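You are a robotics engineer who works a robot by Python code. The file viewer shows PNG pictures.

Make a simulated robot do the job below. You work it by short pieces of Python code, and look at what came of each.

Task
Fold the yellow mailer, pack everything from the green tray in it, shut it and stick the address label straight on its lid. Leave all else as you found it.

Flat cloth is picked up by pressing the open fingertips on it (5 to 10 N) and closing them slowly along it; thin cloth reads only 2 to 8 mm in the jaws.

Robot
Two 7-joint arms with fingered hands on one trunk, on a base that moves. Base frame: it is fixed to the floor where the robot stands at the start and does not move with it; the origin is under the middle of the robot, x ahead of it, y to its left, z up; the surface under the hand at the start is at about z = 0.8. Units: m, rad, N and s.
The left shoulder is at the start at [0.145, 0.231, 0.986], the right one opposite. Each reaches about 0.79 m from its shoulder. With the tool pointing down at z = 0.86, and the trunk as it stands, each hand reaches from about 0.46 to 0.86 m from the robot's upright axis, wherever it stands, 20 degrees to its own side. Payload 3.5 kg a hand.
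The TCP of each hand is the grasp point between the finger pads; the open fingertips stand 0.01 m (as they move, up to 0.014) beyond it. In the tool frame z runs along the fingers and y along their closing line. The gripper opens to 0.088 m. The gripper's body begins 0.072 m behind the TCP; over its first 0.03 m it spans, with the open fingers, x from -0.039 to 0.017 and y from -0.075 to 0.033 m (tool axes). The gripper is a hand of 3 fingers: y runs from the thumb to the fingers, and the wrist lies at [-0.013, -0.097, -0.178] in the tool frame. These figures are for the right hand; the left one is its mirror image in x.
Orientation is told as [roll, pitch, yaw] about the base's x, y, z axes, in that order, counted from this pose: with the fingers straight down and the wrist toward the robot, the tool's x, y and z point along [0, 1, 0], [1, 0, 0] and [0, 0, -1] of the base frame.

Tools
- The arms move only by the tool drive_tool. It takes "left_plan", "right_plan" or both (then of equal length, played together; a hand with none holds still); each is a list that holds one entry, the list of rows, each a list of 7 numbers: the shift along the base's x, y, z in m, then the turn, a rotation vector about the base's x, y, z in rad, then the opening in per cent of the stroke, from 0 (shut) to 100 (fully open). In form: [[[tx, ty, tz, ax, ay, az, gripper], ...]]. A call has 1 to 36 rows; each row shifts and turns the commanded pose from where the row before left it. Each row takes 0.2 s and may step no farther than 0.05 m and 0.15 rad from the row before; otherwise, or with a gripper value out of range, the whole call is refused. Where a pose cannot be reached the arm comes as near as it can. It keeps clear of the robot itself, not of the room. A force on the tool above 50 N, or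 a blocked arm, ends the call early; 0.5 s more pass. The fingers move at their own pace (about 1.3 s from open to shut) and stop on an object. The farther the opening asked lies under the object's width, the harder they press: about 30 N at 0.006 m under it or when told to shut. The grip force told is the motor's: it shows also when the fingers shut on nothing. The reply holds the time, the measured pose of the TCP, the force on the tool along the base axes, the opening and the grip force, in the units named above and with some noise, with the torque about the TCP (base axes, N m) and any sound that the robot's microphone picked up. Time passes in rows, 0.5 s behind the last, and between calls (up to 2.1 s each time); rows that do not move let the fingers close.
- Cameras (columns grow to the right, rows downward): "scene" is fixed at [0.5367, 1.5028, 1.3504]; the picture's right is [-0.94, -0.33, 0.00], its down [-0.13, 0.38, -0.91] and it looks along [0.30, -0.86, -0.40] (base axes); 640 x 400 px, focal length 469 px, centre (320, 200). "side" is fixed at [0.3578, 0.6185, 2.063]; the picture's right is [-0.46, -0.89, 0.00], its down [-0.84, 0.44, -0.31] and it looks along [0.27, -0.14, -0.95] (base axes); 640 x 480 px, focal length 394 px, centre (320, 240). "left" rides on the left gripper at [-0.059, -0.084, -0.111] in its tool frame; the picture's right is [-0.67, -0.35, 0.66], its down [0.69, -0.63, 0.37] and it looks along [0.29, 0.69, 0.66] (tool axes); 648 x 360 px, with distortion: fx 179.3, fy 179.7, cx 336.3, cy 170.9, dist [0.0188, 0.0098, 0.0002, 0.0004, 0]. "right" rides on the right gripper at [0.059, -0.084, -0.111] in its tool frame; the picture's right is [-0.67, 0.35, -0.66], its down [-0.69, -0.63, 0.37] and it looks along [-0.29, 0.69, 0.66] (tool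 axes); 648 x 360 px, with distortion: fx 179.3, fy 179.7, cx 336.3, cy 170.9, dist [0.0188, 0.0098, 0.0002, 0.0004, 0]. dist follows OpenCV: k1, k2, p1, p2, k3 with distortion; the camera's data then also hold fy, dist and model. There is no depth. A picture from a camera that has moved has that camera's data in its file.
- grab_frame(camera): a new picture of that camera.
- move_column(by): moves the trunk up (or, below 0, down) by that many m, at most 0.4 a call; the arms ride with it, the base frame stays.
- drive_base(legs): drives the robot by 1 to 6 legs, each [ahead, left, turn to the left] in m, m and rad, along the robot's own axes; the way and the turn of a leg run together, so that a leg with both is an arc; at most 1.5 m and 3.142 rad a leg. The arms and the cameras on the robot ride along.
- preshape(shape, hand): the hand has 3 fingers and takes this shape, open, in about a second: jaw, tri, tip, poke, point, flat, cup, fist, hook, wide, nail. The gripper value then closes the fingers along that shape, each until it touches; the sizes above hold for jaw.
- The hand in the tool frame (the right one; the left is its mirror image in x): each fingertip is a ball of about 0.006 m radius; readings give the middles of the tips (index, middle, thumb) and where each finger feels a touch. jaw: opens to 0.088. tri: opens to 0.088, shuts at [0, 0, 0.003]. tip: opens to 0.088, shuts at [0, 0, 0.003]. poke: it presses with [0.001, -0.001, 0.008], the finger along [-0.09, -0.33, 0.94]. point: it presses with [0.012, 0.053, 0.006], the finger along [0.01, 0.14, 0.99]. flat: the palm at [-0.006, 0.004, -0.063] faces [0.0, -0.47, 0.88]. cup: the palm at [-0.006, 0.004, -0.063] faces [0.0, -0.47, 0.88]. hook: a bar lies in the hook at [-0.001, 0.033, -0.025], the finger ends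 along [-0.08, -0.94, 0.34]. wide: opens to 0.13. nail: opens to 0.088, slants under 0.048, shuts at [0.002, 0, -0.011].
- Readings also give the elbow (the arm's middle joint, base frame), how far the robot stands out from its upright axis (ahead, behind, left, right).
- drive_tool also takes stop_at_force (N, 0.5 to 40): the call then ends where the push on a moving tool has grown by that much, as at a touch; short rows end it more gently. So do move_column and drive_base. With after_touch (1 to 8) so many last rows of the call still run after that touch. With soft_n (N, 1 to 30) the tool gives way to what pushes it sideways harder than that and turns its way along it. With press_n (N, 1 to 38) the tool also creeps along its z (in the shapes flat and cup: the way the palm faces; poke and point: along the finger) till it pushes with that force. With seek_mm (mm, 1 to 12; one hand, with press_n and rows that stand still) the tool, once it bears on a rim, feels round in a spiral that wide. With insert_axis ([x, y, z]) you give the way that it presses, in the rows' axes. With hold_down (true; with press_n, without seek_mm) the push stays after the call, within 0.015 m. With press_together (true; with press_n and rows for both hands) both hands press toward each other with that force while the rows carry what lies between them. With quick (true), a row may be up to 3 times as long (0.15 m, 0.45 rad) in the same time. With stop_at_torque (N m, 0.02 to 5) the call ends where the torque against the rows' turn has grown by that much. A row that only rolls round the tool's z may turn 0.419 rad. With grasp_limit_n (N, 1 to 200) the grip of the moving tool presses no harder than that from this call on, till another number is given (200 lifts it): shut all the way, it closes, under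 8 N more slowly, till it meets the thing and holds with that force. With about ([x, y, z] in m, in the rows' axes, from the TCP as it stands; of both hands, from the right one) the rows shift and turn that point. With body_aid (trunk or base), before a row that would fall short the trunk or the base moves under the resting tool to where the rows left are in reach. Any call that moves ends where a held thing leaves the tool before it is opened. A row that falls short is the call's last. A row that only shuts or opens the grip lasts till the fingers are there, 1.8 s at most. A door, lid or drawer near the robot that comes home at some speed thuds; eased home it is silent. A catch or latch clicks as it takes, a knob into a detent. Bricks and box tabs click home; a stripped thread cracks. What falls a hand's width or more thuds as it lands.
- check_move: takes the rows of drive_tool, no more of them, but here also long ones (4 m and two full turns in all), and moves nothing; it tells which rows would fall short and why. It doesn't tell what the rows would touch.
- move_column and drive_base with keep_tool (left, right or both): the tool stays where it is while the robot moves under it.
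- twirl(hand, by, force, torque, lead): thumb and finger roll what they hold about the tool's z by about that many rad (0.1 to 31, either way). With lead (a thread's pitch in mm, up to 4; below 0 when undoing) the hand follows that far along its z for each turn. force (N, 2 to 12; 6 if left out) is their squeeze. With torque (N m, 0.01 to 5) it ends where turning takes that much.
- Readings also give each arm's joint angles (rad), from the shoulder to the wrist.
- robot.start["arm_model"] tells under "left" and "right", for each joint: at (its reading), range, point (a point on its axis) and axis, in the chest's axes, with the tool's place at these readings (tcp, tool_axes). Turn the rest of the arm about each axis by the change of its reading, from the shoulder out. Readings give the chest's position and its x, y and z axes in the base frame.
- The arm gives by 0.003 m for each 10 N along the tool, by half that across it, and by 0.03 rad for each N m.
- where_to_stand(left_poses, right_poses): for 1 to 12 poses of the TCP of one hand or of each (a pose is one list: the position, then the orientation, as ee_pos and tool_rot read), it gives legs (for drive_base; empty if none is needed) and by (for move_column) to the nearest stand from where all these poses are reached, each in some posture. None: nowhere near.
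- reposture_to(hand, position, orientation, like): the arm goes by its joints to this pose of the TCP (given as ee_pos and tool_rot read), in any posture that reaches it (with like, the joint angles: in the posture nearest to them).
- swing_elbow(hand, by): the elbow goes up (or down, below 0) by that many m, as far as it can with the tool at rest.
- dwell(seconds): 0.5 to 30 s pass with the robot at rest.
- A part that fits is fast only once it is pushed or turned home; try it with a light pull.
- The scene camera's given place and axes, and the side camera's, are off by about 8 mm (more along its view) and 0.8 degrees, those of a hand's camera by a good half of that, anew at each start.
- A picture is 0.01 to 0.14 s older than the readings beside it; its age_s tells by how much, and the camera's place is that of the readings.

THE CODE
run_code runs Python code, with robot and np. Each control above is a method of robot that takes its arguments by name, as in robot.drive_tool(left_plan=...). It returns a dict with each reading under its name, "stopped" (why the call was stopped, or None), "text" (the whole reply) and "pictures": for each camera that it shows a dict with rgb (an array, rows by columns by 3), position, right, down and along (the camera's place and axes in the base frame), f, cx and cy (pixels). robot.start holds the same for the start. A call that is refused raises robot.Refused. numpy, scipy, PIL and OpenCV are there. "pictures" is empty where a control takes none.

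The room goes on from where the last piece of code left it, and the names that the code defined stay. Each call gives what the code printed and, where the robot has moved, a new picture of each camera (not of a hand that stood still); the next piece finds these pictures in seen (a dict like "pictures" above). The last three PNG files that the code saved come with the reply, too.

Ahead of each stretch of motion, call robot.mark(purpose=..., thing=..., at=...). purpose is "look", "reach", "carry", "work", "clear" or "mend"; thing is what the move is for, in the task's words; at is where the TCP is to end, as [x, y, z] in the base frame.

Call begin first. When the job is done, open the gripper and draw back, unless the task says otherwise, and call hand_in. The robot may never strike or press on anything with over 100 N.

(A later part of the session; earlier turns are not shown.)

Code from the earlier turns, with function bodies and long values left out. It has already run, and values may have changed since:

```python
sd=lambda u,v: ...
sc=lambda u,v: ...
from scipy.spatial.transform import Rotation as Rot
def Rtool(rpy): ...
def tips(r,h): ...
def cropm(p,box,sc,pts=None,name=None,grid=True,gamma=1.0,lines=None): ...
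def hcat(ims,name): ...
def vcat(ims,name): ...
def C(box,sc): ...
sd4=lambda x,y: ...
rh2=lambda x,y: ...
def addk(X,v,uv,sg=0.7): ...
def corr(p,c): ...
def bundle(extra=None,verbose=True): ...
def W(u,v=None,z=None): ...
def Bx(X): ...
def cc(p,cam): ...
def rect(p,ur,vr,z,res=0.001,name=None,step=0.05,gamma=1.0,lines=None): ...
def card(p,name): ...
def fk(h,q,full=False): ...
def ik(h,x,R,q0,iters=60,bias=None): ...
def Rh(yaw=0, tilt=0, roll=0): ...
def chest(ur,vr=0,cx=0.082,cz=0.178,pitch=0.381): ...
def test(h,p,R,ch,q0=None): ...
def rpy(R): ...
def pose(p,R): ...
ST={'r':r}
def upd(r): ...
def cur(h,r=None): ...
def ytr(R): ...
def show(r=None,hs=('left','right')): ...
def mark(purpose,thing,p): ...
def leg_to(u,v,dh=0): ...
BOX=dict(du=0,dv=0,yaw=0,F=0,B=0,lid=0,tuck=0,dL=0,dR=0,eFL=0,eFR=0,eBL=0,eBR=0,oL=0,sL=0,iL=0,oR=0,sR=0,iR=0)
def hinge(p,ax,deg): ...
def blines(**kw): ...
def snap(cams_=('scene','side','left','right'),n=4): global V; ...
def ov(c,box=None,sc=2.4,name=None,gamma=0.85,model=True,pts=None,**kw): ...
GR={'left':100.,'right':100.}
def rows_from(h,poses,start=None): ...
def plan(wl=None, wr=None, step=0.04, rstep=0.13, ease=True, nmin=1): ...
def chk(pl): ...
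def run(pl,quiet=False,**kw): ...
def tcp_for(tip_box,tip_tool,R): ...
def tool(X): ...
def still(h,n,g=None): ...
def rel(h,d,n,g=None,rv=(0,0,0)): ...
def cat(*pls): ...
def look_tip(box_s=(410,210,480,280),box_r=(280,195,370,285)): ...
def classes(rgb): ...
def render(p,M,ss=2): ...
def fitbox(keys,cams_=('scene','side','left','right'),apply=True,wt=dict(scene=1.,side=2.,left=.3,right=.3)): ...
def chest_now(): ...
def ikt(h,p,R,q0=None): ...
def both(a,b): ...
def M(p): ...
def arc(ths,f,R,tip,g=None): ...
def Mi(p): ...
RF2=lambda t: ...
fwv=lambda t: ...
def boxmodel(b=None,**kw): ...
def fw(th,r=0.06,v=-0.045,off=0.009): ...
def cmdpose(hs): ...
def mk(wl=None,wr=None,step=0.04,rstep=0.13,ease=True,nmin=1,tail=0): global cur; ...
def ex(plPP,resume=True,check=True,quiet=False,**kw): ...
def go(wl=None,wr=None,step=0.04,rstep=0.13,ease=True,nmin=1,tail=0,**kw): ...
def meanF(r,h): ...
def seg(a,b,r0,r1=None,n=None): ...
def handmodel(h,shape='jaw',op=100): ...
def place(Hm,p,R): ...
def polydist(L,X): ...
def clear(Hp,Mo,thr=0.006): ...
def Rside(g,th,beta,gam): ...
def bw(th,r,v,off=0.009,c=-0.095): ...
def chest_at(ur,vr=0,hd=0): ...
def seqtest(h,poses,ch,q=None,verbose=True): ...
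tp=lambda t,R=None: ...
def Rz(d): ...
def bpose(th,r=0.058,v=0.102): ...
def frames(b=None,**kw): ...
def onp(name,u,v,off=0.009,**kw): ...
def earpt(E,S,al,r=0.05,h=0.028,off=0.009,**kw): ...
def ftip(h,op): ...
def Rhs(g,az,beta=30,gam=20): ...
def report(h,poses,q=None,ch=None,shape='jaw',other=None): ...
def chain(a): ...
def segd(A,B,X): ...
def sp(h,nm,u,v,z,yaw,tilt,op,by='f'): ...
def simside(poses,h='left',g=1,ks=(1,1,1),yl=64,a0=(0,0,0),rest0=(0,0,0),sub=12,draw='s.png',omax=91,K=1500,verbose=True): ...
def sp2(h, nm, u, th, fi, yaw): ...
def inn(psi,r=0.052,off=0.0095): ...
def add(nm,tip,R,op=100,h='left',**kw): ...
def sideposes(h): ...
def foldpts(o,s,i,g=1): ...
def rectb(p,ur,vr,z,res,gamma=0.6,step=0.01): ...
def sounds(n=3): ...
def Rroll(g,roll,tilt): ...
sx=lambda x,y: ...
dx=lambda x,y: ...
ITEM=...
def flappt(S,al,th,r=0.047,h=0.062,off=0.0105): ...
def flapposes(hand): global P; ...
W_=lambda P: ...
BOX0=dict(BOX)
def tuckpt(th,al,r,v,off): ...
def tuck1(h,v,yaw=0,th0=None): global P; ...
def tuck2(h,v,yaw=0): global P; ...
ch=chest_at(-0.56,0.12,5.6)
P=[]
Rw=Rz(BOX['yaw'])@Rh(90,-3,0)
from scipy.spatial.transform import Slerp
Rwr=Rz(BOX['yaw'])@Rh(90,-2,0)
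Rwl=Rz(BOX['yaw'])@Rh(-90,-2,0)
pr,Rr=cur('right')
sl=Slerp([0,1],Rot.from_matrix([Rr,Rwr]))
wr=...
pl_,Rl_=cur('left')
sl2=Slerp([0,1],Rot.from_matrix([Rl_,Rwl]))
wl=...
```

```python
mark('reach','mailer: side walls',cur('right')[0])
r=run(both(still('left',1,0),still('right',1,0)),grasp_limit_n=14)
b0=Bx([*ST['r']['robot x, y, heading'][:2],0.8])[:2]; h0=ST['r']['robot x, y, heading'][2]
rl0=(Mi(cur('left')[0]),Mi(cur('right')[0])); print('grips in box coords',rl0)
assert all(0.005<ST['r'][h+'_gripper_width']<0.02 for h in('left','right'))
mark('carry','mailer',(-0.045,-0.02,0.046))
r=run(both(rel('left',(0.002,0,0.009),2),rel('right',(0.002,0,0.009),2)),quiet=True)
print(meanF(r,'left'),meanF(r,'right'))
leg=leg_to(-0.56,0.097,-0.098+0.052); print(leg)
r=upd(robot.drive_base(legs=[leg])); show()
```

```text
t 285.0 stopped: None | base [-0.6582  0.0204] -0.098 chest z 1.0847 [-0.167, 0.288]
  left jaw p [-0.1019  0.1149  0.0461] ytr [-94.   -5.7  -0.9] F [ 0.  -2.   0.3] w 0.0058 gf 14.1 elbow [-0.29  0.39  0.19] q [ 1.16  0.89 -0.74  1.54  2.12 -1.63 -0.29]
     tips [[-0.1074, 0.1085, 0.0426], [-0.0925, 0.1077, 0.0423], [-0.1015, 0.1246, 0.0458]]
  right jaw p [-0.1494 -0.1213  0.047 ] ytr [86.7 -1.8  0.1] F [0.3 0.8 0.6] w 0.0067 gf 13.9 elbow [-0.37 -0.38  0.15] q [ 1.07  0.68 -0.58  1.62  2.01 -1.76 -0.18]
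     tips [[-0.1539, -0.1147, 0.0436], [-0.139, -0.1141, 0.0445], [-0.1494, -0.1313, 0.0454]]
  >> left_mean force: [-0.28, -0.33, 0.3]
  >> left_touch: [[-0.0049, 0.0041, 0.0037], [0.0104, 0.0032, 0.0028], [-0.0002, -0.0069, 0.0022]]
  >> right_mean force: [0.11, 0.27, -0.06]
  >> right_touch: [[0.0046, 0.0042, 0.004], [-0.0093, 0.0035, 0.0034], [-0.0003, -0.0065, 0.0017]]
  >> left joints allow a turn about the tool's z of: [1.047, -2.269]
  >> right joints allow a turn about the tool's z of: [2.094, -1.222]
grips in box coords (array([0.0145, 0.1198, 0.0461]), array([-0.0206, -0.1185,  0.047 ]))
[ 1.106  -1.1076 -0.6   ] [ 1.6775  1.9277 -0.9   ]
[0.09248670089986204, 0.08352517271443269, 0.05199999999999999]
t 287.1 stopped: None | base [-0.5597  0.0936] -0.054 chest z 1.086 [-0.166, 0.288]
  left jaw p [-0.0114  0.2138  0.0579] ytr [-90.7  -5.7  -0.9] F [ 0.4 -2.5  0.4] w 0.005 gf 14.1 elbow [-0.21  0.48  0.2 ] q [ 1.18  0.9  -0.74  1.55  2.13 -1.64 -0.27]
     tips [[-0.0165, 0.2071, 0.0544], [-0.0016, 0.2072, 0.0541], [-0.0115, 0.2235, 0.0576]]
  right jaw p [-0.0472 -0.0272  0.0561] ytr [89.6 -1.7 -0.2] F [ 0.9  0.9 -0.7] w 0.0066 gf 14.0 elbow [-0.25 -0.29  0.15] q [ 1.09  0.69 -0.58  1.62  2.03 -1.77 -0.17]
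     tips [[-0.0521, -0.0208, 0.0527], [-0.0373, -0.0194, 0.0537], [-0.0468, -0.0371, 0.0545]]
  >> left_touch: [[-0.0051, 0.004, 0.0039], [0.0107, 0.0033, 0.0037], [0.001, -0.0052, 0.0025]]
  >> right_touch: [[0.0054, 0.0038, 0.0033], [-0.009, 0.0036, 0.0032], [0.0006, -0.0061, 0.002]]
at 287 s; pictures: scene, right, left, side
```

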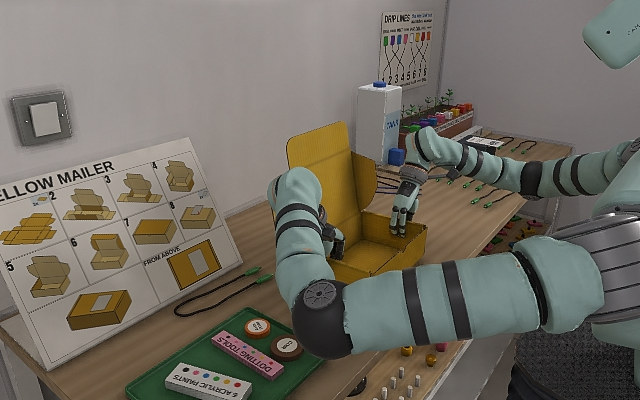

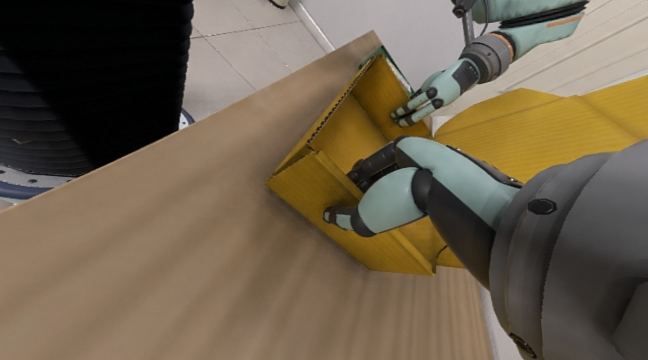

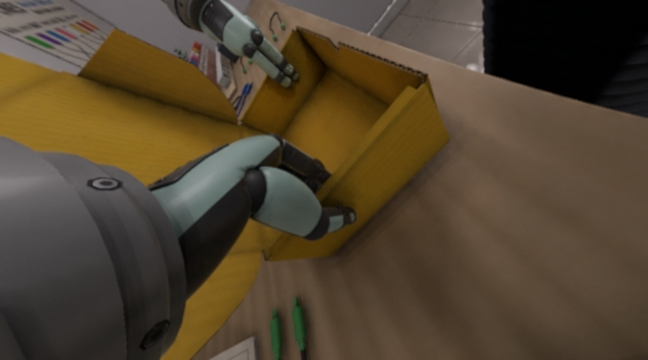

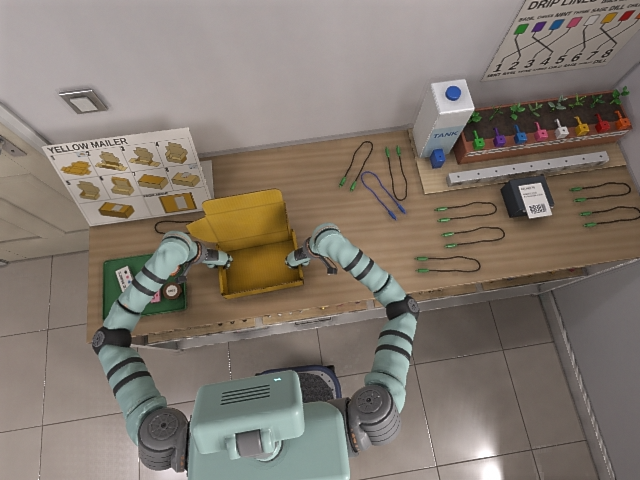

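```python
mark('carry','mailer',cur('right')[0]-[0,0,0.0095])
r=run(both(rel('left',(0,0,-0.012),2),rel('right',(0,0,-0.0095),2)))
pl_=cur('left')[0]; pr=cur('right')[0]
a=rl0[0][:2]-rl0[1][:2]; b=(pl_-pr)[:2]; yaw=np.degrees(np.arctan2(b[1],b[0])-np.arctan2(a[1],a[0]))
c=(pl_+pr)[:2]/2-Rz(yaw)[:2,:2]@((rl0[0]+rl0[1])[:2]/2); print(c,yaw)
BOX.update(du=c[0],dv=c[1],yaw=yaw)
snap(('scene','side'),3)
fitbox(['du','dv','yaw','lid'],('scene','side'),apply=False)
hcat([ov('scene',(260,110,460,310),3.0), ov('side',(170,170,350,310),4.0)],'a.png')
```

```text
t 288.0 stopped: None | base [-0.5598  0.0935] -0.054 chest z 1.0847 [-0.166, 0.288]
  left jaw p [-0.0101  0.215   0.046 ] ytr [-90.7  -5.4  -0.9] F [ 0.1 -1.5  6.4] w 0.005 gf 14.0 elbow [-0.21  0.48  0.2 ] q [ 1.16  0.88 -0.74  1.54  2.11 -1.62 -0.3 ]
     tips [[-0.0153, 0.2082, 0.0425], [-0.0002, 0.2094, 0.0422], [-0.0103, 0.2247, 0.0456]]
  right jaw p [-0.0443 -0.0231  0.0455] ytr [89.6 -1.9  0. ] F [-0.6  0.5  0.6] w 0.0066 gf 14.1 elbow [-0.25 -0.29  0.15] q [ 1.07  0.68 -0.58  1.61  2.01 -1.76 -0.19]
     tips [[-0.0491, -0.0167, 0.0421], [-0.0343, -0.0154, 0.043], [-0.0438, -0.0331, 0.0439]]
  >> left_touch: [[-0.0049, 0.0037, 0.0036], [0.0103, 0.0033, 0.003], [-0.0002, -0.007, 0.0022]]
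  >> right_touch: [[0.0058, 0.0037, 0.0035], [-0.0093, 0.0037, 0.0031], [0.0001, -0.0064, 0.0025]]
  >> left joints allow a turn about the tool's z of: [1.222, -2.269]
  >> right joints allow a turn about the tool's z of: [2.094, -1.222]
[-0.0242  0.0953] 0.24093016161942643
fit {'du': -0.0223, 'dv': 0.097, 'yaw': 2.3556, 'lid': -2.2284} cost 1649 -> 871
at 288 s; pictures: scene, right, left, side, a.png
```

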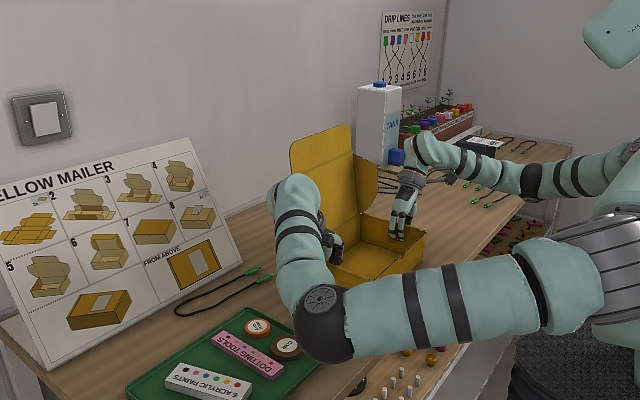

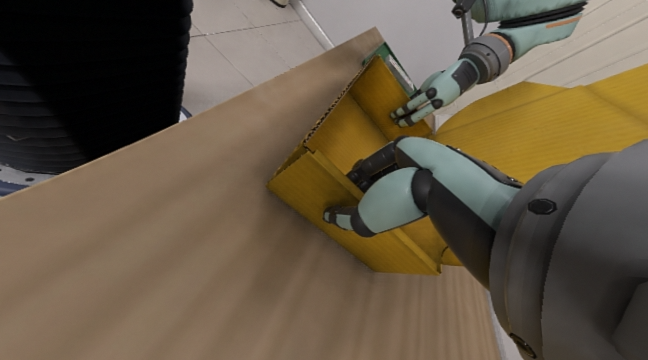

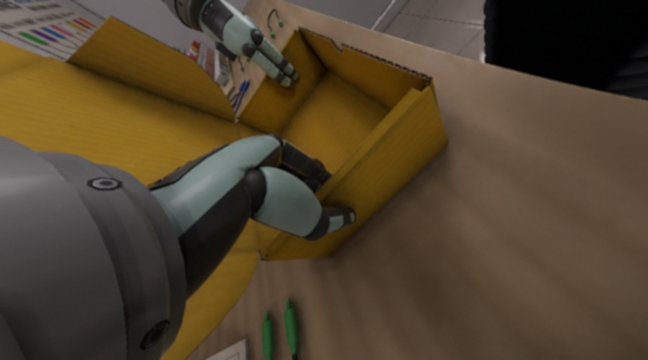

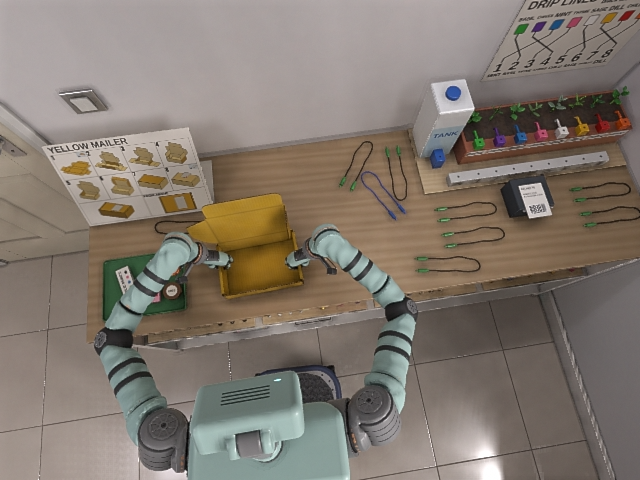

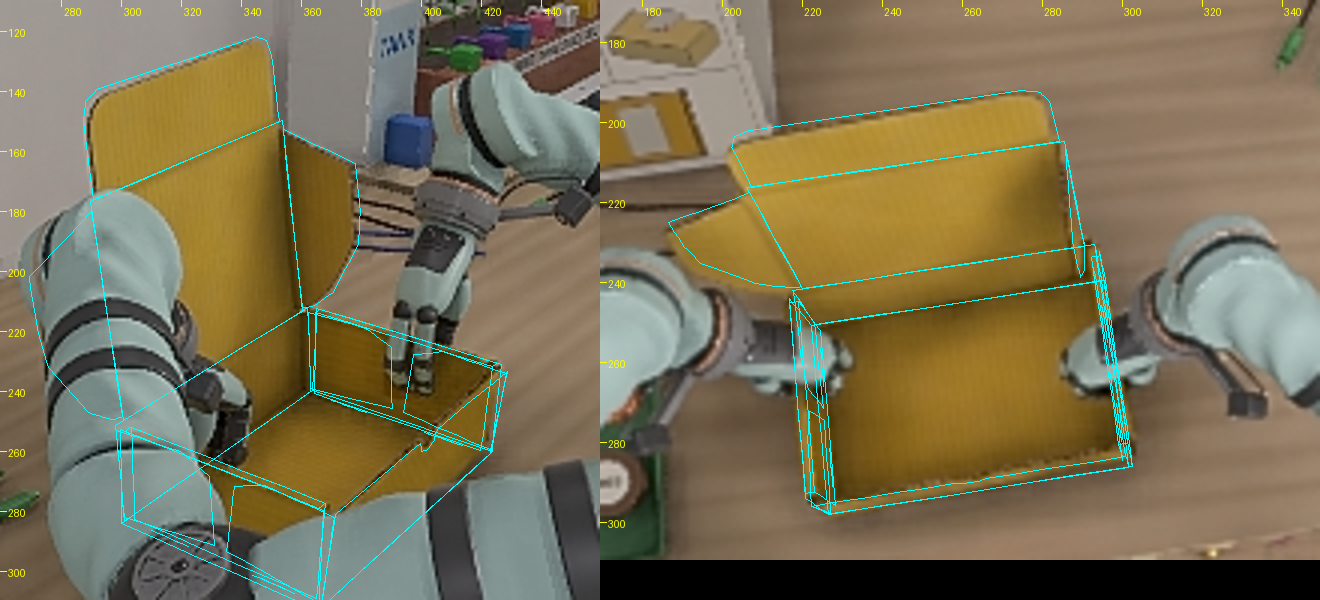

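```python
BOX.update(du=-0.0238,dv=0.0965,yaw=0.6,lid=-3.5)
pl_,Rl_=cur('left'); Rh0=Rhs(1,12); sl=Slerp([0,1],Rot.from_matrix([Rl_,Rh0]))
PA=[('open',pl_+[0,0,0.004],Rl_,25,{}),('up',M((0.012,0.122,0.090)),sl(0.08).as_matrix(),40,{}),('out',M((0.014,0.170,0.125)),sl(0.45).as_matrix(),70,{})]
P=[]
add('side',flappt('L',0,0,r=0.088,off=-0.02),sl(0.85).as_matrix(),95)
add('beh',flappt('L',0,0,r=0.080,off=0.018),Rh0,100)
add('in',flappt('L',0,0,r=0.047,off=0.016),Rh0,100)
PA+=P
def dense(h,PA,start=None,k=3):
    out=[]; p0,R0_=start or cur(h); o0=GR[h]; kw0={}
    for nm,p,R,op,kw in PA:
        s=Slerp([0,1],Rot.from_matrix([R0_,R]))
        for i in range(1,k+1):
            t=i/k; kk={a:(kw0.get(a,BOX.get(a,0))*(1-t)+b*t) for a,b in kw.items()}
            out.append((nm if i==k else '  .',p0*(1-t)+p*t,s(t).as_matrix(),o0*(1-t)+op*t,kk))
        p0,R0_,o0,kw0=p,R,op,kw
    return out
q=report('left',dense('left',PA,k=2))
P=[]
for al,th,az in((12,10,12),(32,17,10),(55,11,8),(85,2,4),(110,-3,2),(130,-7,0),(148,-11,0),(165,-14,0)): add('d%d'%al,flappt('L',al,th),Rhs(1,az),h='left',dL=al,lid=BOX['lid']+th)
PB=list(P)
Rwr=Rz(BOX['yaw'])@Rh(90,-3,0); pw=M((-0.020,-0.120,0.0115))
Hr=place(handmodel('right','jaw',100),pw,Rwr)
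q=report('left',PB,q=q,other=Hr)
print(clear(Hr,boxmodel(lid=BOX['lid']+20),0.008))
```

```text
. p [-0.01   0.215  0.048] e 0.0 [ 1.16  0.89 -0.74  1.54  2.12 -1.63 -0.29] elb [-0.21  0.48  0.19] m 0.74 {'index-eBL': 2, 'index-iL': 1, 'middle-eBL': 3, 'middle-iL': 1, 'thumb-oL': 0, 'thumb-sL': 3} 
open p [-0.01   0.215  0.05 ] e 0.0 [ 1.16  0.89 -0.74  1.54  2.12 -1.63 -0.29] elb [-0.21  0.48  0.19] m 0.74 {} 
  . p [-0.012  0.217  0.07 ] e 0.0 [ 1.19  0.91 -0.73  1.54  2.19 -1.64 -0.22] elb [-0.21  0.48  0.2 ] m 0.67 {} 
up p [-0.013  0.219  0.09 ] e 0.0 [ 1.21  0.94 -0.73  1.54  2.26 -1.65 -0.16] elb [-0.21  0.49  0.21] m 0.6 {} 
  . p [-0.012  0.243  0.107] e 0.0 [ 1.16  1.02 -0.69  1.47  2.43 -1.6  -0.04] elb [-0.22  0.51  0.22] m 0.44 {} 
out p [-0.012  0.267  0.125] e 0.0 [ 1.1   1.1  -0.65  1.43  2.57 -1.53  0.09] elb [-0.24  0.53  0.22] m 0.29 {} 
  . p [-0.002  0.293  0.136] e 0.0 [ 1.01  1.16 -0.61  1.38  2.7  -1.44  0.23] elb [-0.26  0.55  0.22] m 0.17 {} 
side p [0.008 0.319 0.146] e 0.0 [ 0.91  1.23 -0.58  1.38  2.79 -1.29  0.38] elb [-0.28  0.57  0.22] m 0.07 {} 
  . p [0.025 0.312 0.146] e 0.0 [ 0.92  1.2  -0.61  1.36  2.78 -1.21  0.45] elb [-0.28  0.56  0.21] m 0.08 {} 
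beh p [0.041 0.304 0.146] e 0.0 [ 0.93  1.19 -0.63  1.35  2.76 -1.11  0.52] elb [-0.28  0.56  0.21] m 0.1 {} 
  . p [0.041 0.288 0.146] e 0.0 [ 0.94  1.18 -0.65  1.39  2.72 -1.06  0.54] elb [-0.27  0.56  0.21] m 0.14 {} 
in p [0.04  0.271 0.146] e 0.0 [ 0.96  1.16 -0.67  1.42  2.68 -1.01  0.56] elb [-0.27  0.55  0.21] m 0.18 {} 
d12 p [0.014 0.272 0.149] e 0.0 [ 0.88  1.24 -0.64  1.56  2.68 -0.94  0.56] elb [-0.29  0.57  0.21] m 0.18 {'index-dL': 4, 'middle-dL': 3}  hands 256
d32 p [-0.01   0.271  0.146] e 0.0 [ 0.82  1.27 -0.61  1.63  2.7  -0.93  0.53] elb [-0.3   0.58  0.21] m 0.16 {'index-dL': 4, 'middle-dL': 3}  hands 245
d55 p [-0.019  0.262  0.148] e 0.0 [ 0.83  1.27 -0.61  1.66  2.71 -0.94  0.54] elb [-0.3   0.58  0.21] m 0.16 {'index-dL': 2}  hands 234
d85 p [-0.021  0.244  0.154] e 0.0 [ 0.89  1.23 -0.65  1.63  2.71 -1.    0.56] elb [-0.29  0.57  0.21] m 0.15 {'index-dL': 1}  hands 217
d110 p [-0.016  0.225  0.158] e 0.0 [ 0.96  1.18 -0.68  1.6   2.69 -1.03  0.59] elb [-0.27  0.56  0.21] m 0.17 {'index-dL': 2}  hands 201
d130 p [-0.005  0.211  0.159] e 0.0 [ 1.02  1.12 -0.71  1.53  2.69 -1.08  0.6 ] elb [-0.26  0.54  0.21] m 0.17 {'index-dL': 3, 'middle-dL': 4}  hands 190
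d148 p [0.009 0.199 0.157] e 0.0 [ 1.06  1.07 -0.74  1.47  2.67 -1.09  0.61] elb [-0.24  0.53  0.2 ] m 0.19 {'index-dL': 1, 'middle-dL': 2}  hands 184
d165 p [0.023 0.191 0.153] e 0.0 [ 1.1   1.02 -0.75  1.39  2.67 -1.11  0.6 ] elb [-0.23  0.51  0.2 ] m 0.2 {'index-dL': -1, 'middle-lid': 3, 'middle-dL': 0}  hands 183
{'index-base': -4, 'index-table': 1, 'middle-base': -5, 'middle-table': 0, 'thumb-oR': 3, 'thumb-sR': 3, 'thumb-table': 7, 'palm-eFR': 7, 'palm-oR': 6, 'palm-sR': 2, 'palm-iR': 2}
at 288 s; pictures: none, as the robot has not moved
```

```python
pw=M((-0.020,-0.120,0.0160))
mark('work','mailer: hold the floor down',pw)
r=go(None,[(cur('right')[0],None,20),(M((-0.020,-0.120,0.030)),Rwr,70),(pw,Rwr,100)],step=0.012,nmin=6,tail=1,grasp_limit_n=200,quiet=True)
r=run(still('right',4,100),press_n=35,hold_down=True,insert_axis=[0,0,-1])
mark('reach','mailer: left dust flap',PA[-1][1])
r=go(W_(PA),None,step=0.03,grasp_limit_n=200)
snap(('scene','side'),2)
hcat([ov('scene',(220,110,460,310),3.0), ov('side',(150,170,350,310),4.0)],'a.png')
```

```text
t 291.2 stopped: None | base [-0.5598  0.0935] -0.054 chest z 1.0858 [-0.166, 0.288]
  right jaw p [-0.0432 -0.0213  0.011 ] ytr [90.5 -0.3 -0.9] F [-0.6 -6.2 29.9] w 0.081 gf 0.0 elbow [-0.26 -0.28  0.13] q [ 1.    0.64 -0.57  1.56  1.94 -1.7  -0.32]
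     tips [[-0.0489, 0.0277, 0.0087], [-0.0342, 0.0276, 0.0093], [-0.0426, -0.0713, 0.0101]]
  >> left_mean force: [1.7, -1.38, 5.2]
  >> left_touch: [[-0.0052, 0.0028, 0.004], [0.0101, 0.0034, 0.0029], [-0.0005, -0.0071, 0.002]]
  >> right_mean force: [-1.03, -3.2, 18.07]
  >> right_still pressing with: 35
  >> right_touch: [-, [-0.008, 0.0506, 0.0078], -]
  >> right joints allow a turn about the tool's z of: [2.618, -3.84]
t 296.8 stopped: None | base [-0.5599  0.0934] -0.054 chest z 1.0847 [-0.166, 0.288]
  left jaw p [0.0398 0.2714 0.1443] ytr [ 13.  -30.5 -70.1] F [-1.5  0.2 -0.8] w 0.0835 gf 0.1 elbow [-0.27  0.53  0.17] q [ 0.86  1.01 -0.4   1.39  2.47 -1.17  0.73]
     tips [[0.0864, 0.255, 0.1402], [0.0851, 0.2576, 0.1261], [-0.0082, 0.2842, 0.153]]
  >> right_still pressing with: 35
  >> right_touch: [-, [-0.0066, 0.0521, 0.0094], -]
  >> left joints allow a turn about the tool's z of: [1.222, -1.571]
at 297 s; pictures: scene, right, left, side, a.png
```

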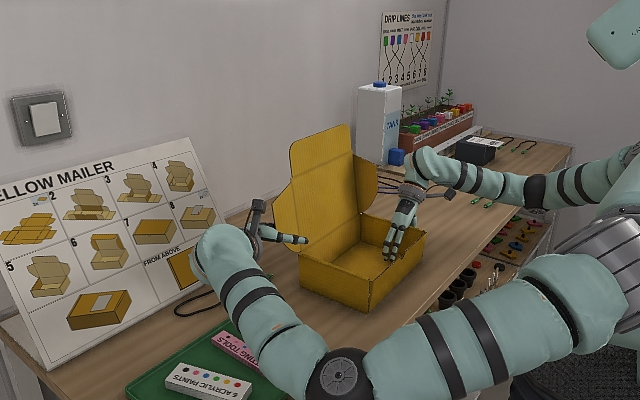

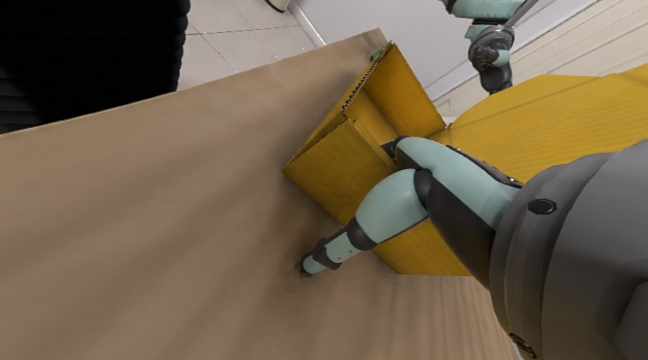

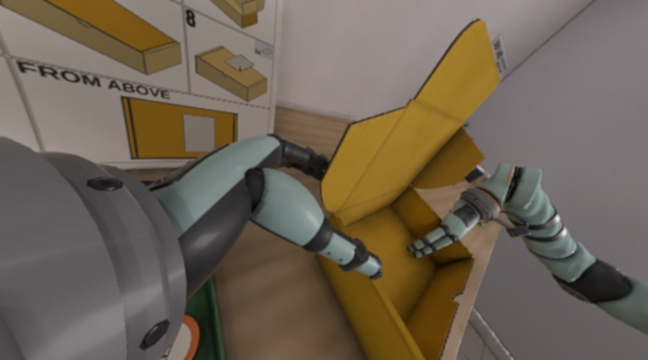

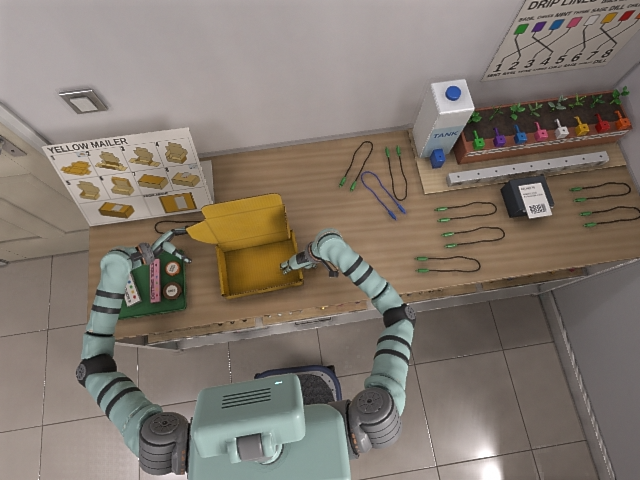

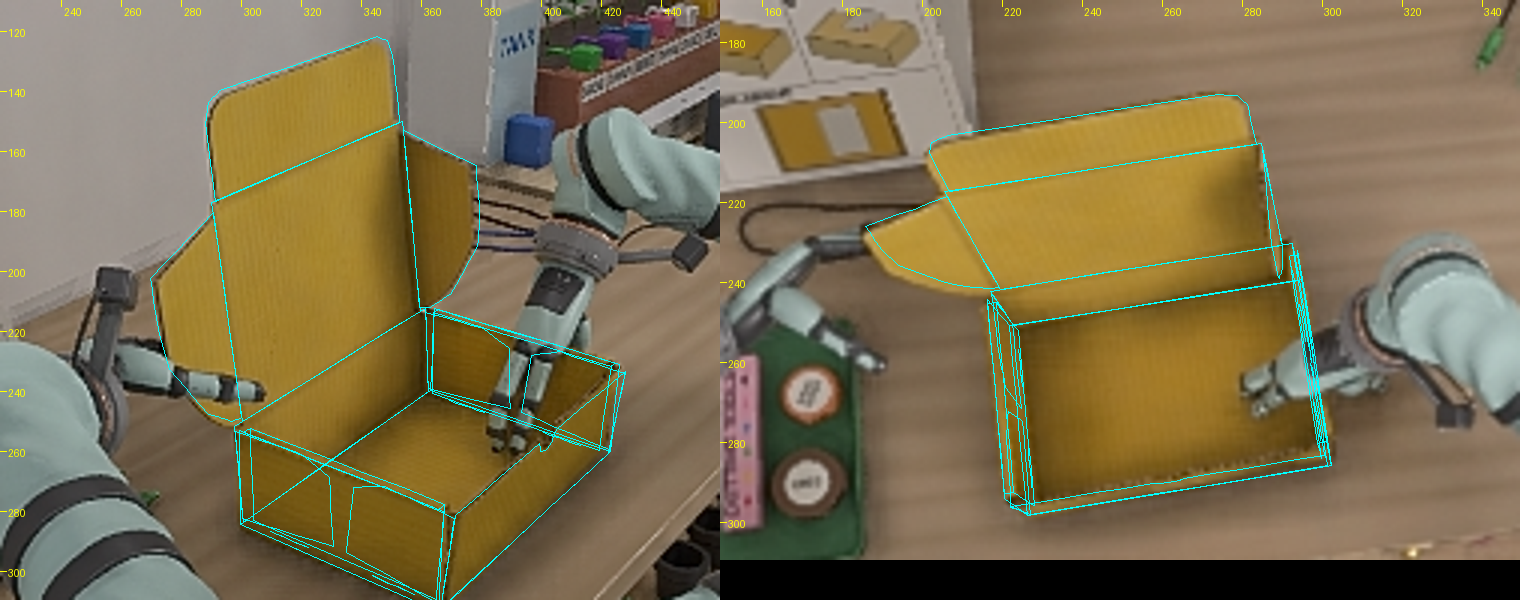

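```python
mark('work','mailer: left dust flap',PB[-1][1])
r=go(W_(PB),None,step=0.012,tail=12)
snap(('scene','side'),2)
hcat([ov('scene',(220,110,460,310),3.0,dL=165,lid=BOX['lid']-14), ov('side',(150,170,350,310),4.0,dL=165,lid=BOX['lid']-14)],'a.png')
```

```text
t 302.6 stopped: None | base [-0.5598  0.0935] -0.054 chest z 1.0832 [-0.166, 0.288]
  left jaw p [0.0242 0.1955 0.1538] ytr [ -1.2 -28.  -70.2] F [-3.6  0.7  1.8] w 0.0807 gf 0.1 elbow [-0.23  0.5   0.17] q [ 1.    0.89 -0.5   1.37  2.48 -1.26  0.75]
     tips [[0.0663, 0.1696, 0.1509], [0.0663, 0.1724, 0.1364], [-0.0202, 0.2179, 0.1618]]
  >> left_mean force: [-2.61, 2.71, 1.39]
  >> left_touch: [-, [0.0095, 0.0601, -0.0343], -]
  >> right_mean force: [3.44, -3.41, 33.5]
  >> right_still pressing with: 35
  >> right_touch: [-, [-0.0072, 0.0558, 0.0079], -]
  >> left joints allow a turn about the tool's z of: [1.222, -1.571]
at 304 s; pictures: scene, right, left, side, a.png
```

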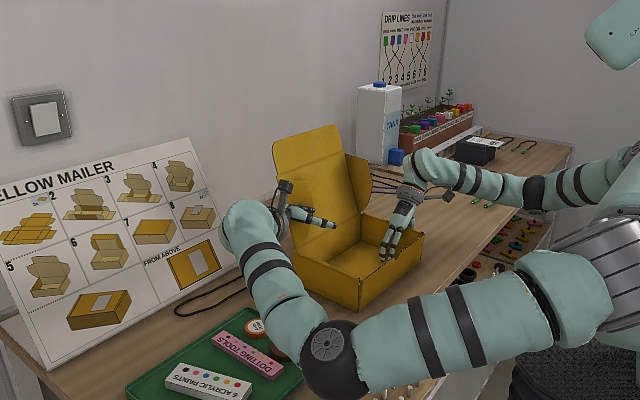

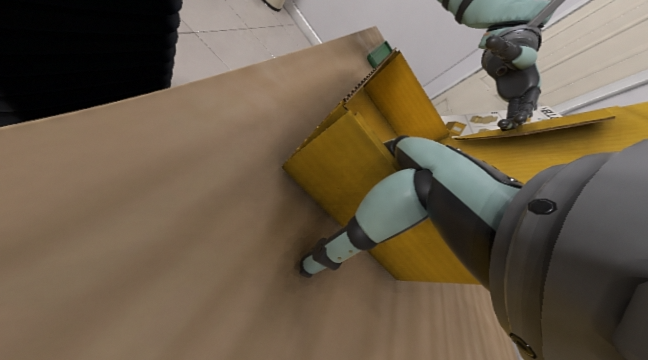

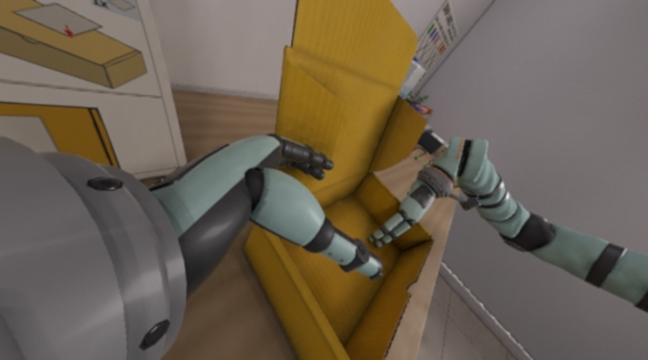

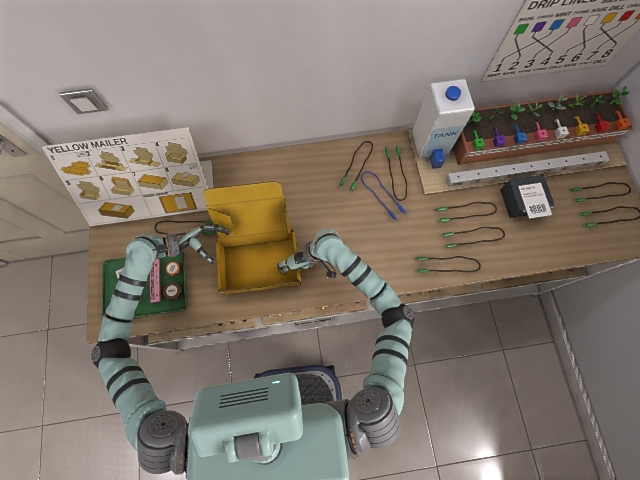

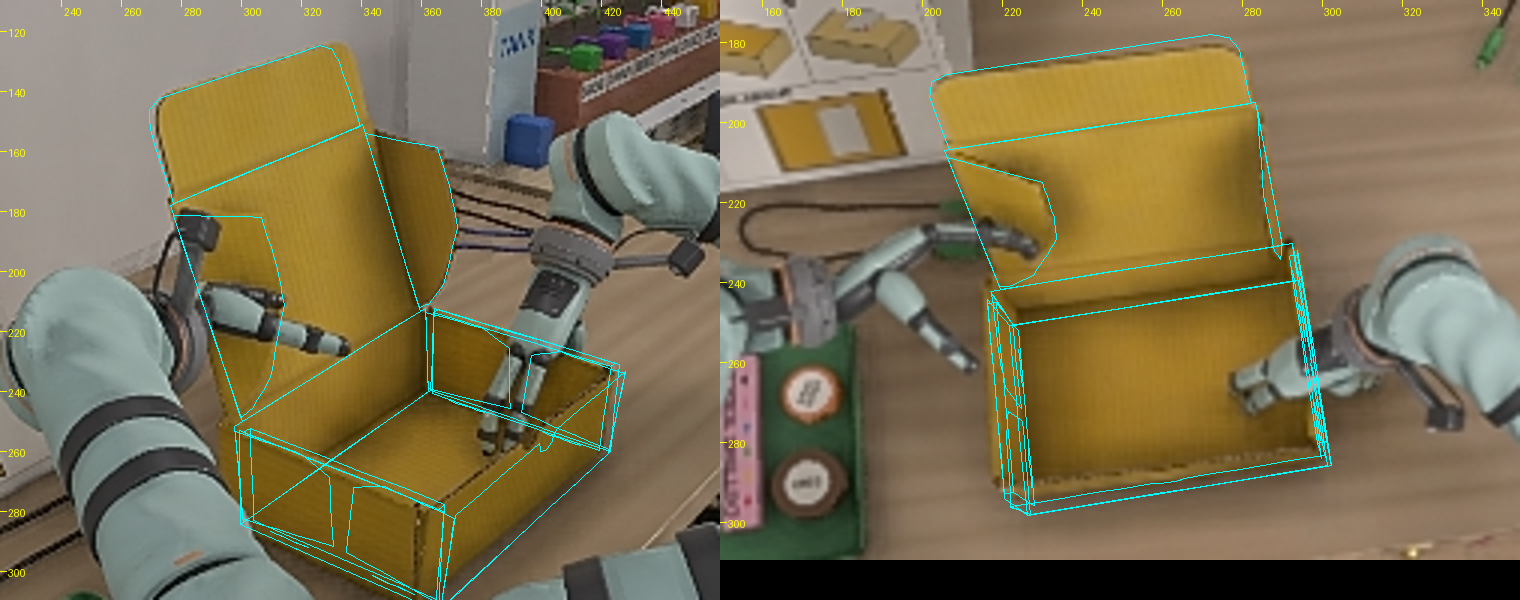

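```python
snap(n=3); BOX.update(dL=155,lid=-14)
fitbox(['du','dv','yaw','lid'],('scene','side'))
hcat([ov('scene',(220,110,460,310),3.0), ov('side',(150,170,350,310),4.0)],'a.png')
hcat([ov('right',(420,70,648,170),2.8,dL=a) for a in (145,155,165)],'b.png')
hcat([ov('left',(240,0,440,220),3,dL=a) for a in (145,155,165)],'c.png')
show()
```

```text
fit {'du': -0.0148, 'dv': 0.1013, 'yaw': -1.8785, 'lid': -12.8163} cost 2475 -> 1047
t 302.6 stopped: None | base [-0.5598  0.0935] -0.054 chest z 1.0832 [-0.166, 0.288]
  left jaw p [0.0242 0.1955 0.1538] ytr [ -1.2 -28.  -70.2] F [-3.6  0.7  1.8] w 0.0807 gf 0.1 elbow [-0.23  0.5   0.17] q [ 1.    0.89 -0.5   1.37  2.48 -1.26  0.75]
     tips [[0.0663, 0.1696, 0.1509], [0.0663, 0.1724, 0.1364], [-0.0202, 0.2179, 0.1618]]
  right jaw p [-0.0423 -0.019   0.01  ] ytr [89.9  1.1 -1.1] F [ 6.8  2.9 34.8] w 0.0833 gf 0.0 elbow [-0.26 -0.28  0.12] q [ 0.99  0.63 -0.56  1.56  1.93 -1.68 -0.33]
     tips [[-0.0473, 0.0316, 0.009], [-0.0326, 0.0341, 0.0094], [-0.0421, -0.069, 0.0079]]
  >> left_mean force: [-2.61, 2.71, 1.39]
  >> left_touch: [-, [0.0095, 0.0601, -0.0343], -]
  >> right_mean force: [3.44, -3.41, 33.5]
  >> right_still pressing with: 35
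  >> right_touch: [-, [-0.0072, 0.0558, 0.0079], -]
  >> left joints allow a turn about the tool's z of: [1.222, -1.571]
at 309 s; pictures: a.png, b.png, c.png
```

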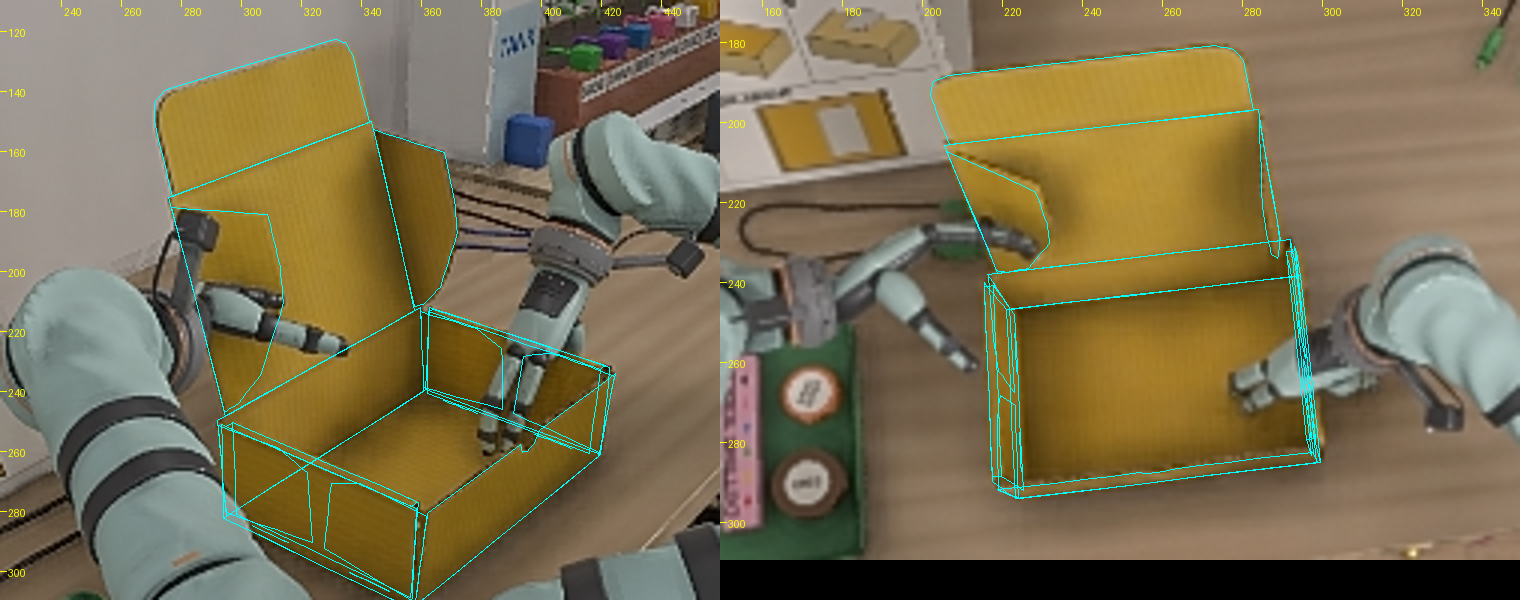

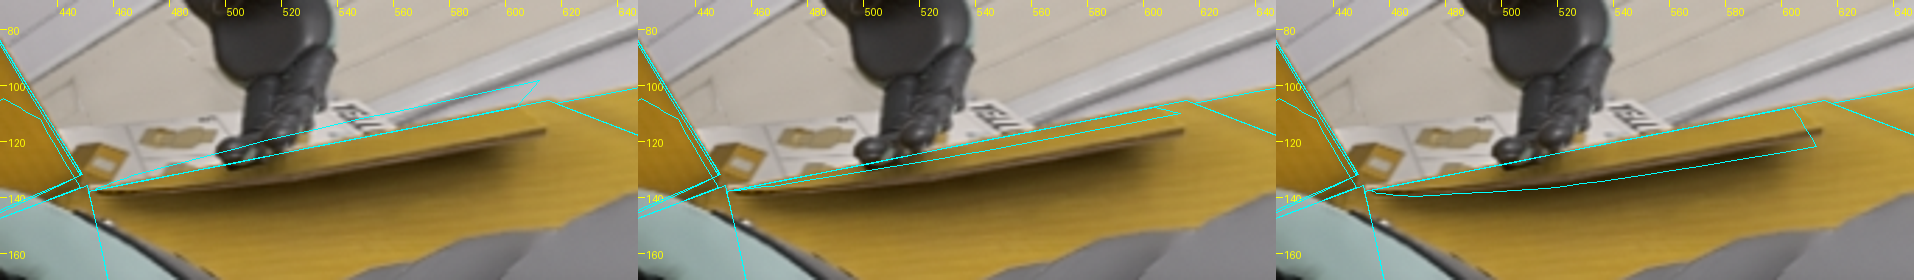

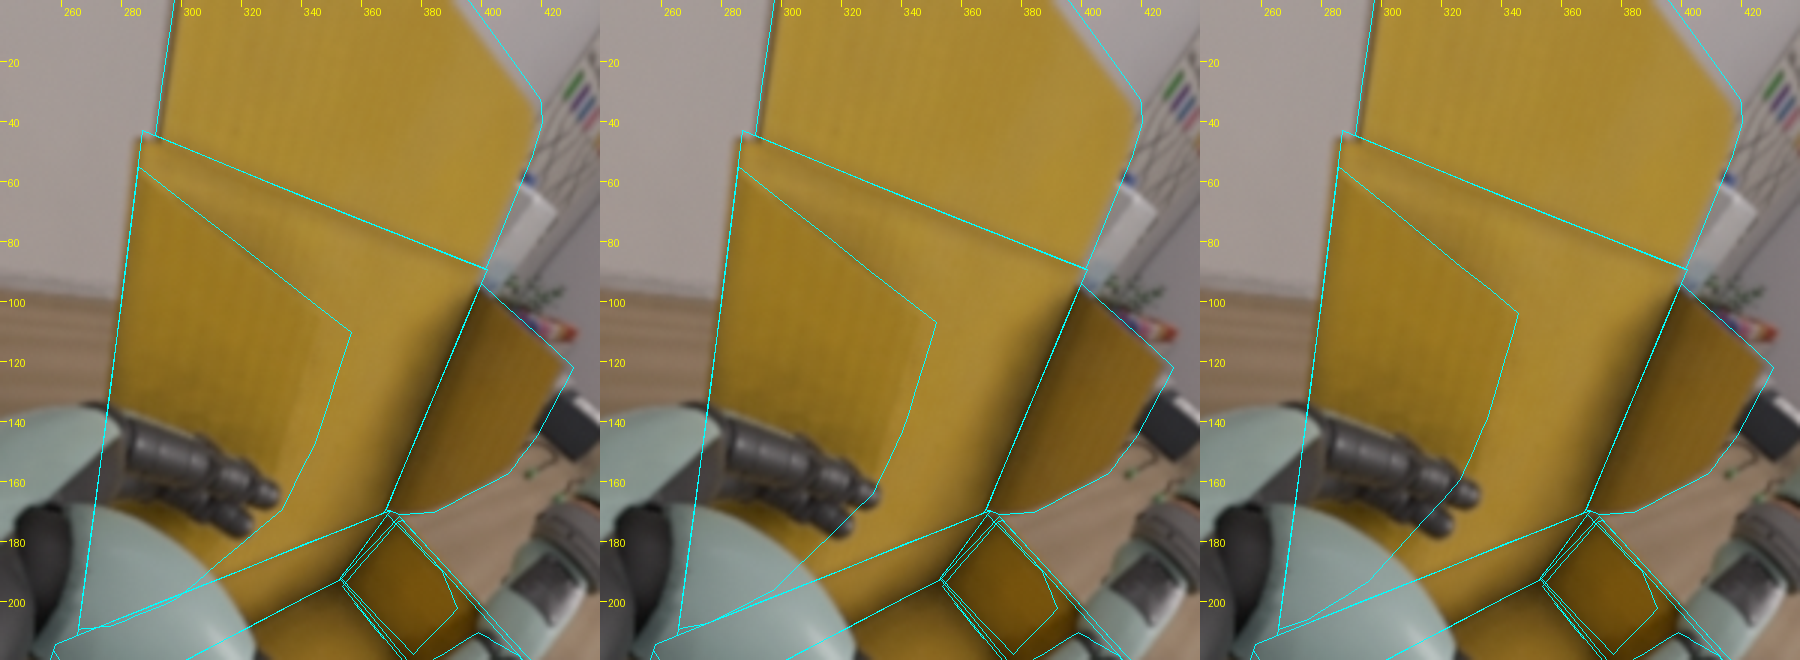

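```python
BOXs=dict(BOX); BOX.update(dL=92,dR=94,lid=-4)
def opw(w): return float(np.clip(100*(w)/0.087,0,100))
def chk(name,u,v,yaw=0,tilt=0,extra=0.012):
    w=ITEM[name]['w']; R=Rz(BOX['yaw'])@Rh(yaw,tilt,0); out={}
    for z in (0.0145,0.04,0.07,0.10):
        for k,d in clear(place(handmodel('left','jaw',opw(w+extra)),M((u,v,z)),R),boxmodel(),0.010).items():
            if 'table' in k or 'base' in k or '-e' in k: continue
            out[k]=min(out.get(k,99),d)
    print(name,(u,v),yaw,out)
chk('orange',0.022,-0.070); chk('orange',-0.033,0.068); chk('orange',-0.033,0.068,-15)
chk('brown',0.020,-0.065); chk('brown',-0.028,0.066); chk('brown',-0.028,0.066,-20)
chk('pink',-0.035,-0.026); chk('pink',0.028,0.026); chk('pink',0.033,0.026)
chk('white',0.022,0.030); chk('white',-0.030,-0.030)
BOX.update(BOXs)
```

```text
orange (0.022, -0.07) 0 {'index-B': 7, 'index-lid': 9}
orange (-0.033, 0.068) 0 {'thumb-F': 5}
orange (-0.033, 0.068) -15 {'thumb-F': 6}
brown (0.02, -0.065) 0 {'index-B': 8}
brown (-0.028, 0.066) 0 {'thumb-F': 5}
brown (-0.028, 0.066) -20 {'thumb-F': 8}
pink (-0.035, -0.026) 0 {'thumb-F': 6}
pink (0.028, 0.026) 0 {'index-B': 2, 'middle-B': 5, 'index-lid': 5, 'middle-lid': 8}
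pink (0.033, 0.026) 0 {'index-B': -3, 'middle-B': 0, 'index-lid': 0, 'middle-lid': 3}
white (0.022, 0.03) 0 {'index-B': 7, 'index-lid': 10}
white (-0.03, -0.03) 0 {'thumb-F': 8}
at 309 s; pictures: none, as the robot has not moved
```

```python
P=[]; l0=-4.5
for al,th,az in((135,-8,1),(105,-2,4),(72,0,4)):
    add('d%d'%al,onp('dL',0.215,0.1115+0.050,0.016,dL=al,lid=l0+th),Rhs(1,az),h='left',dL=al,lid=l0+th)
Ro=Rh(-25,0,0); co=np.array([*ITEM['orange']['c'],0]); sl=Slerp([0,1],Rot.from_matrix([P[-1][2],Ro]))
P.append(('mid',np.array([-0.005,0.330,0.125]),sl(0.55).as_matrix(),85,dict(dL=90,lid=l0)))
P.append(('hov',co+[0,0,0.060],Ro,opw(0.045+0.018),dict(dL=90,lid=l0)))
print(cur('left')[0]); report('left',P)
mark('reach','orange tin',co+[0,0,0.0155])
r=go(W_(P),None,step=0.03)
snap(n=4); BOX.update(dL=90,lid=l0)
fitbox(['du','dv','yaw','lid'],('scene','side'))
hcat([ov('scene',(220,110,460,310),3.0), ov('side',(150,170,350,310),4.0)],'a.png')
```

```text
[0.0242 0.1955 0.1538]
d135 p [0.007 0.212 0.161] e 0.0 [ 0.97  0.94 -0.47  1.42  2.54 -1.32  0.77] elb [-0.25  0.51  0.17] m 0.32 {} 
d105 p [-0.006  0.237  0.159] e 0.0 [ 0.87  1.02 -0.42  1.51  2.54 -1.26  0.77] elb [-0.27  0.54  0.17] m 0.33 {} 
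d72 p [0.002 0.265 0.156] e 0.0 [ 0.87  1.04 -0.4   1.43  2.61 -1.35  0.73] elb [-0.27  0.54  0.17] m 0.25 {} 
mid p [-0.005  0.33   0.125] e 0.0 [ 0.88  1.26 -0.44  1.65  2.18 -1.33  0.64] elb [-0.3   0.58  0.22] m 0.68 {} 
hov p [0.018 0.381 0.06 ] e 0.0 [ 0.81  1.28 -0.52  1.79  1.57 -1.22  0.58] elb [-0.31  0.58  0.22] m 0.72 {} 
t 314.0 stopped: None | base [-0.5598  0.0935] -0.054 chest z 1.084 [-0.166, 0.288]
  left jaw p [0.0172 0.3805 0.0614] ytr [-24.6  -0.1  -0.2] F [ 0.1 -1.  -0.2] w 0.0633 gf 0.0 elbow [-0.31  0.58  0.22] q [ 0.8   1.27 -0.49  1.8   1.57 -1.25  0.6 ]
     tips [[0.0488, 0.3603, 0.0581], [0.0557, 0.373, 0.0586], [-0.019, 0.3967, 0.0592]]
  >> right_still pressing with: 35
  >> right_touch: [-, [-0.0063, 0.0548, 0.0077], -]
  >> left joints allow a turn about the tool's z of: [1.92, -1.571]
fit {'du': -0.0151, 'dv': 0.1008, 'yaw': -1.7859, 'lid': -1.9595} cost 1691 -> 1001
at 319 s; pictures: scene, left, side, a.png
```

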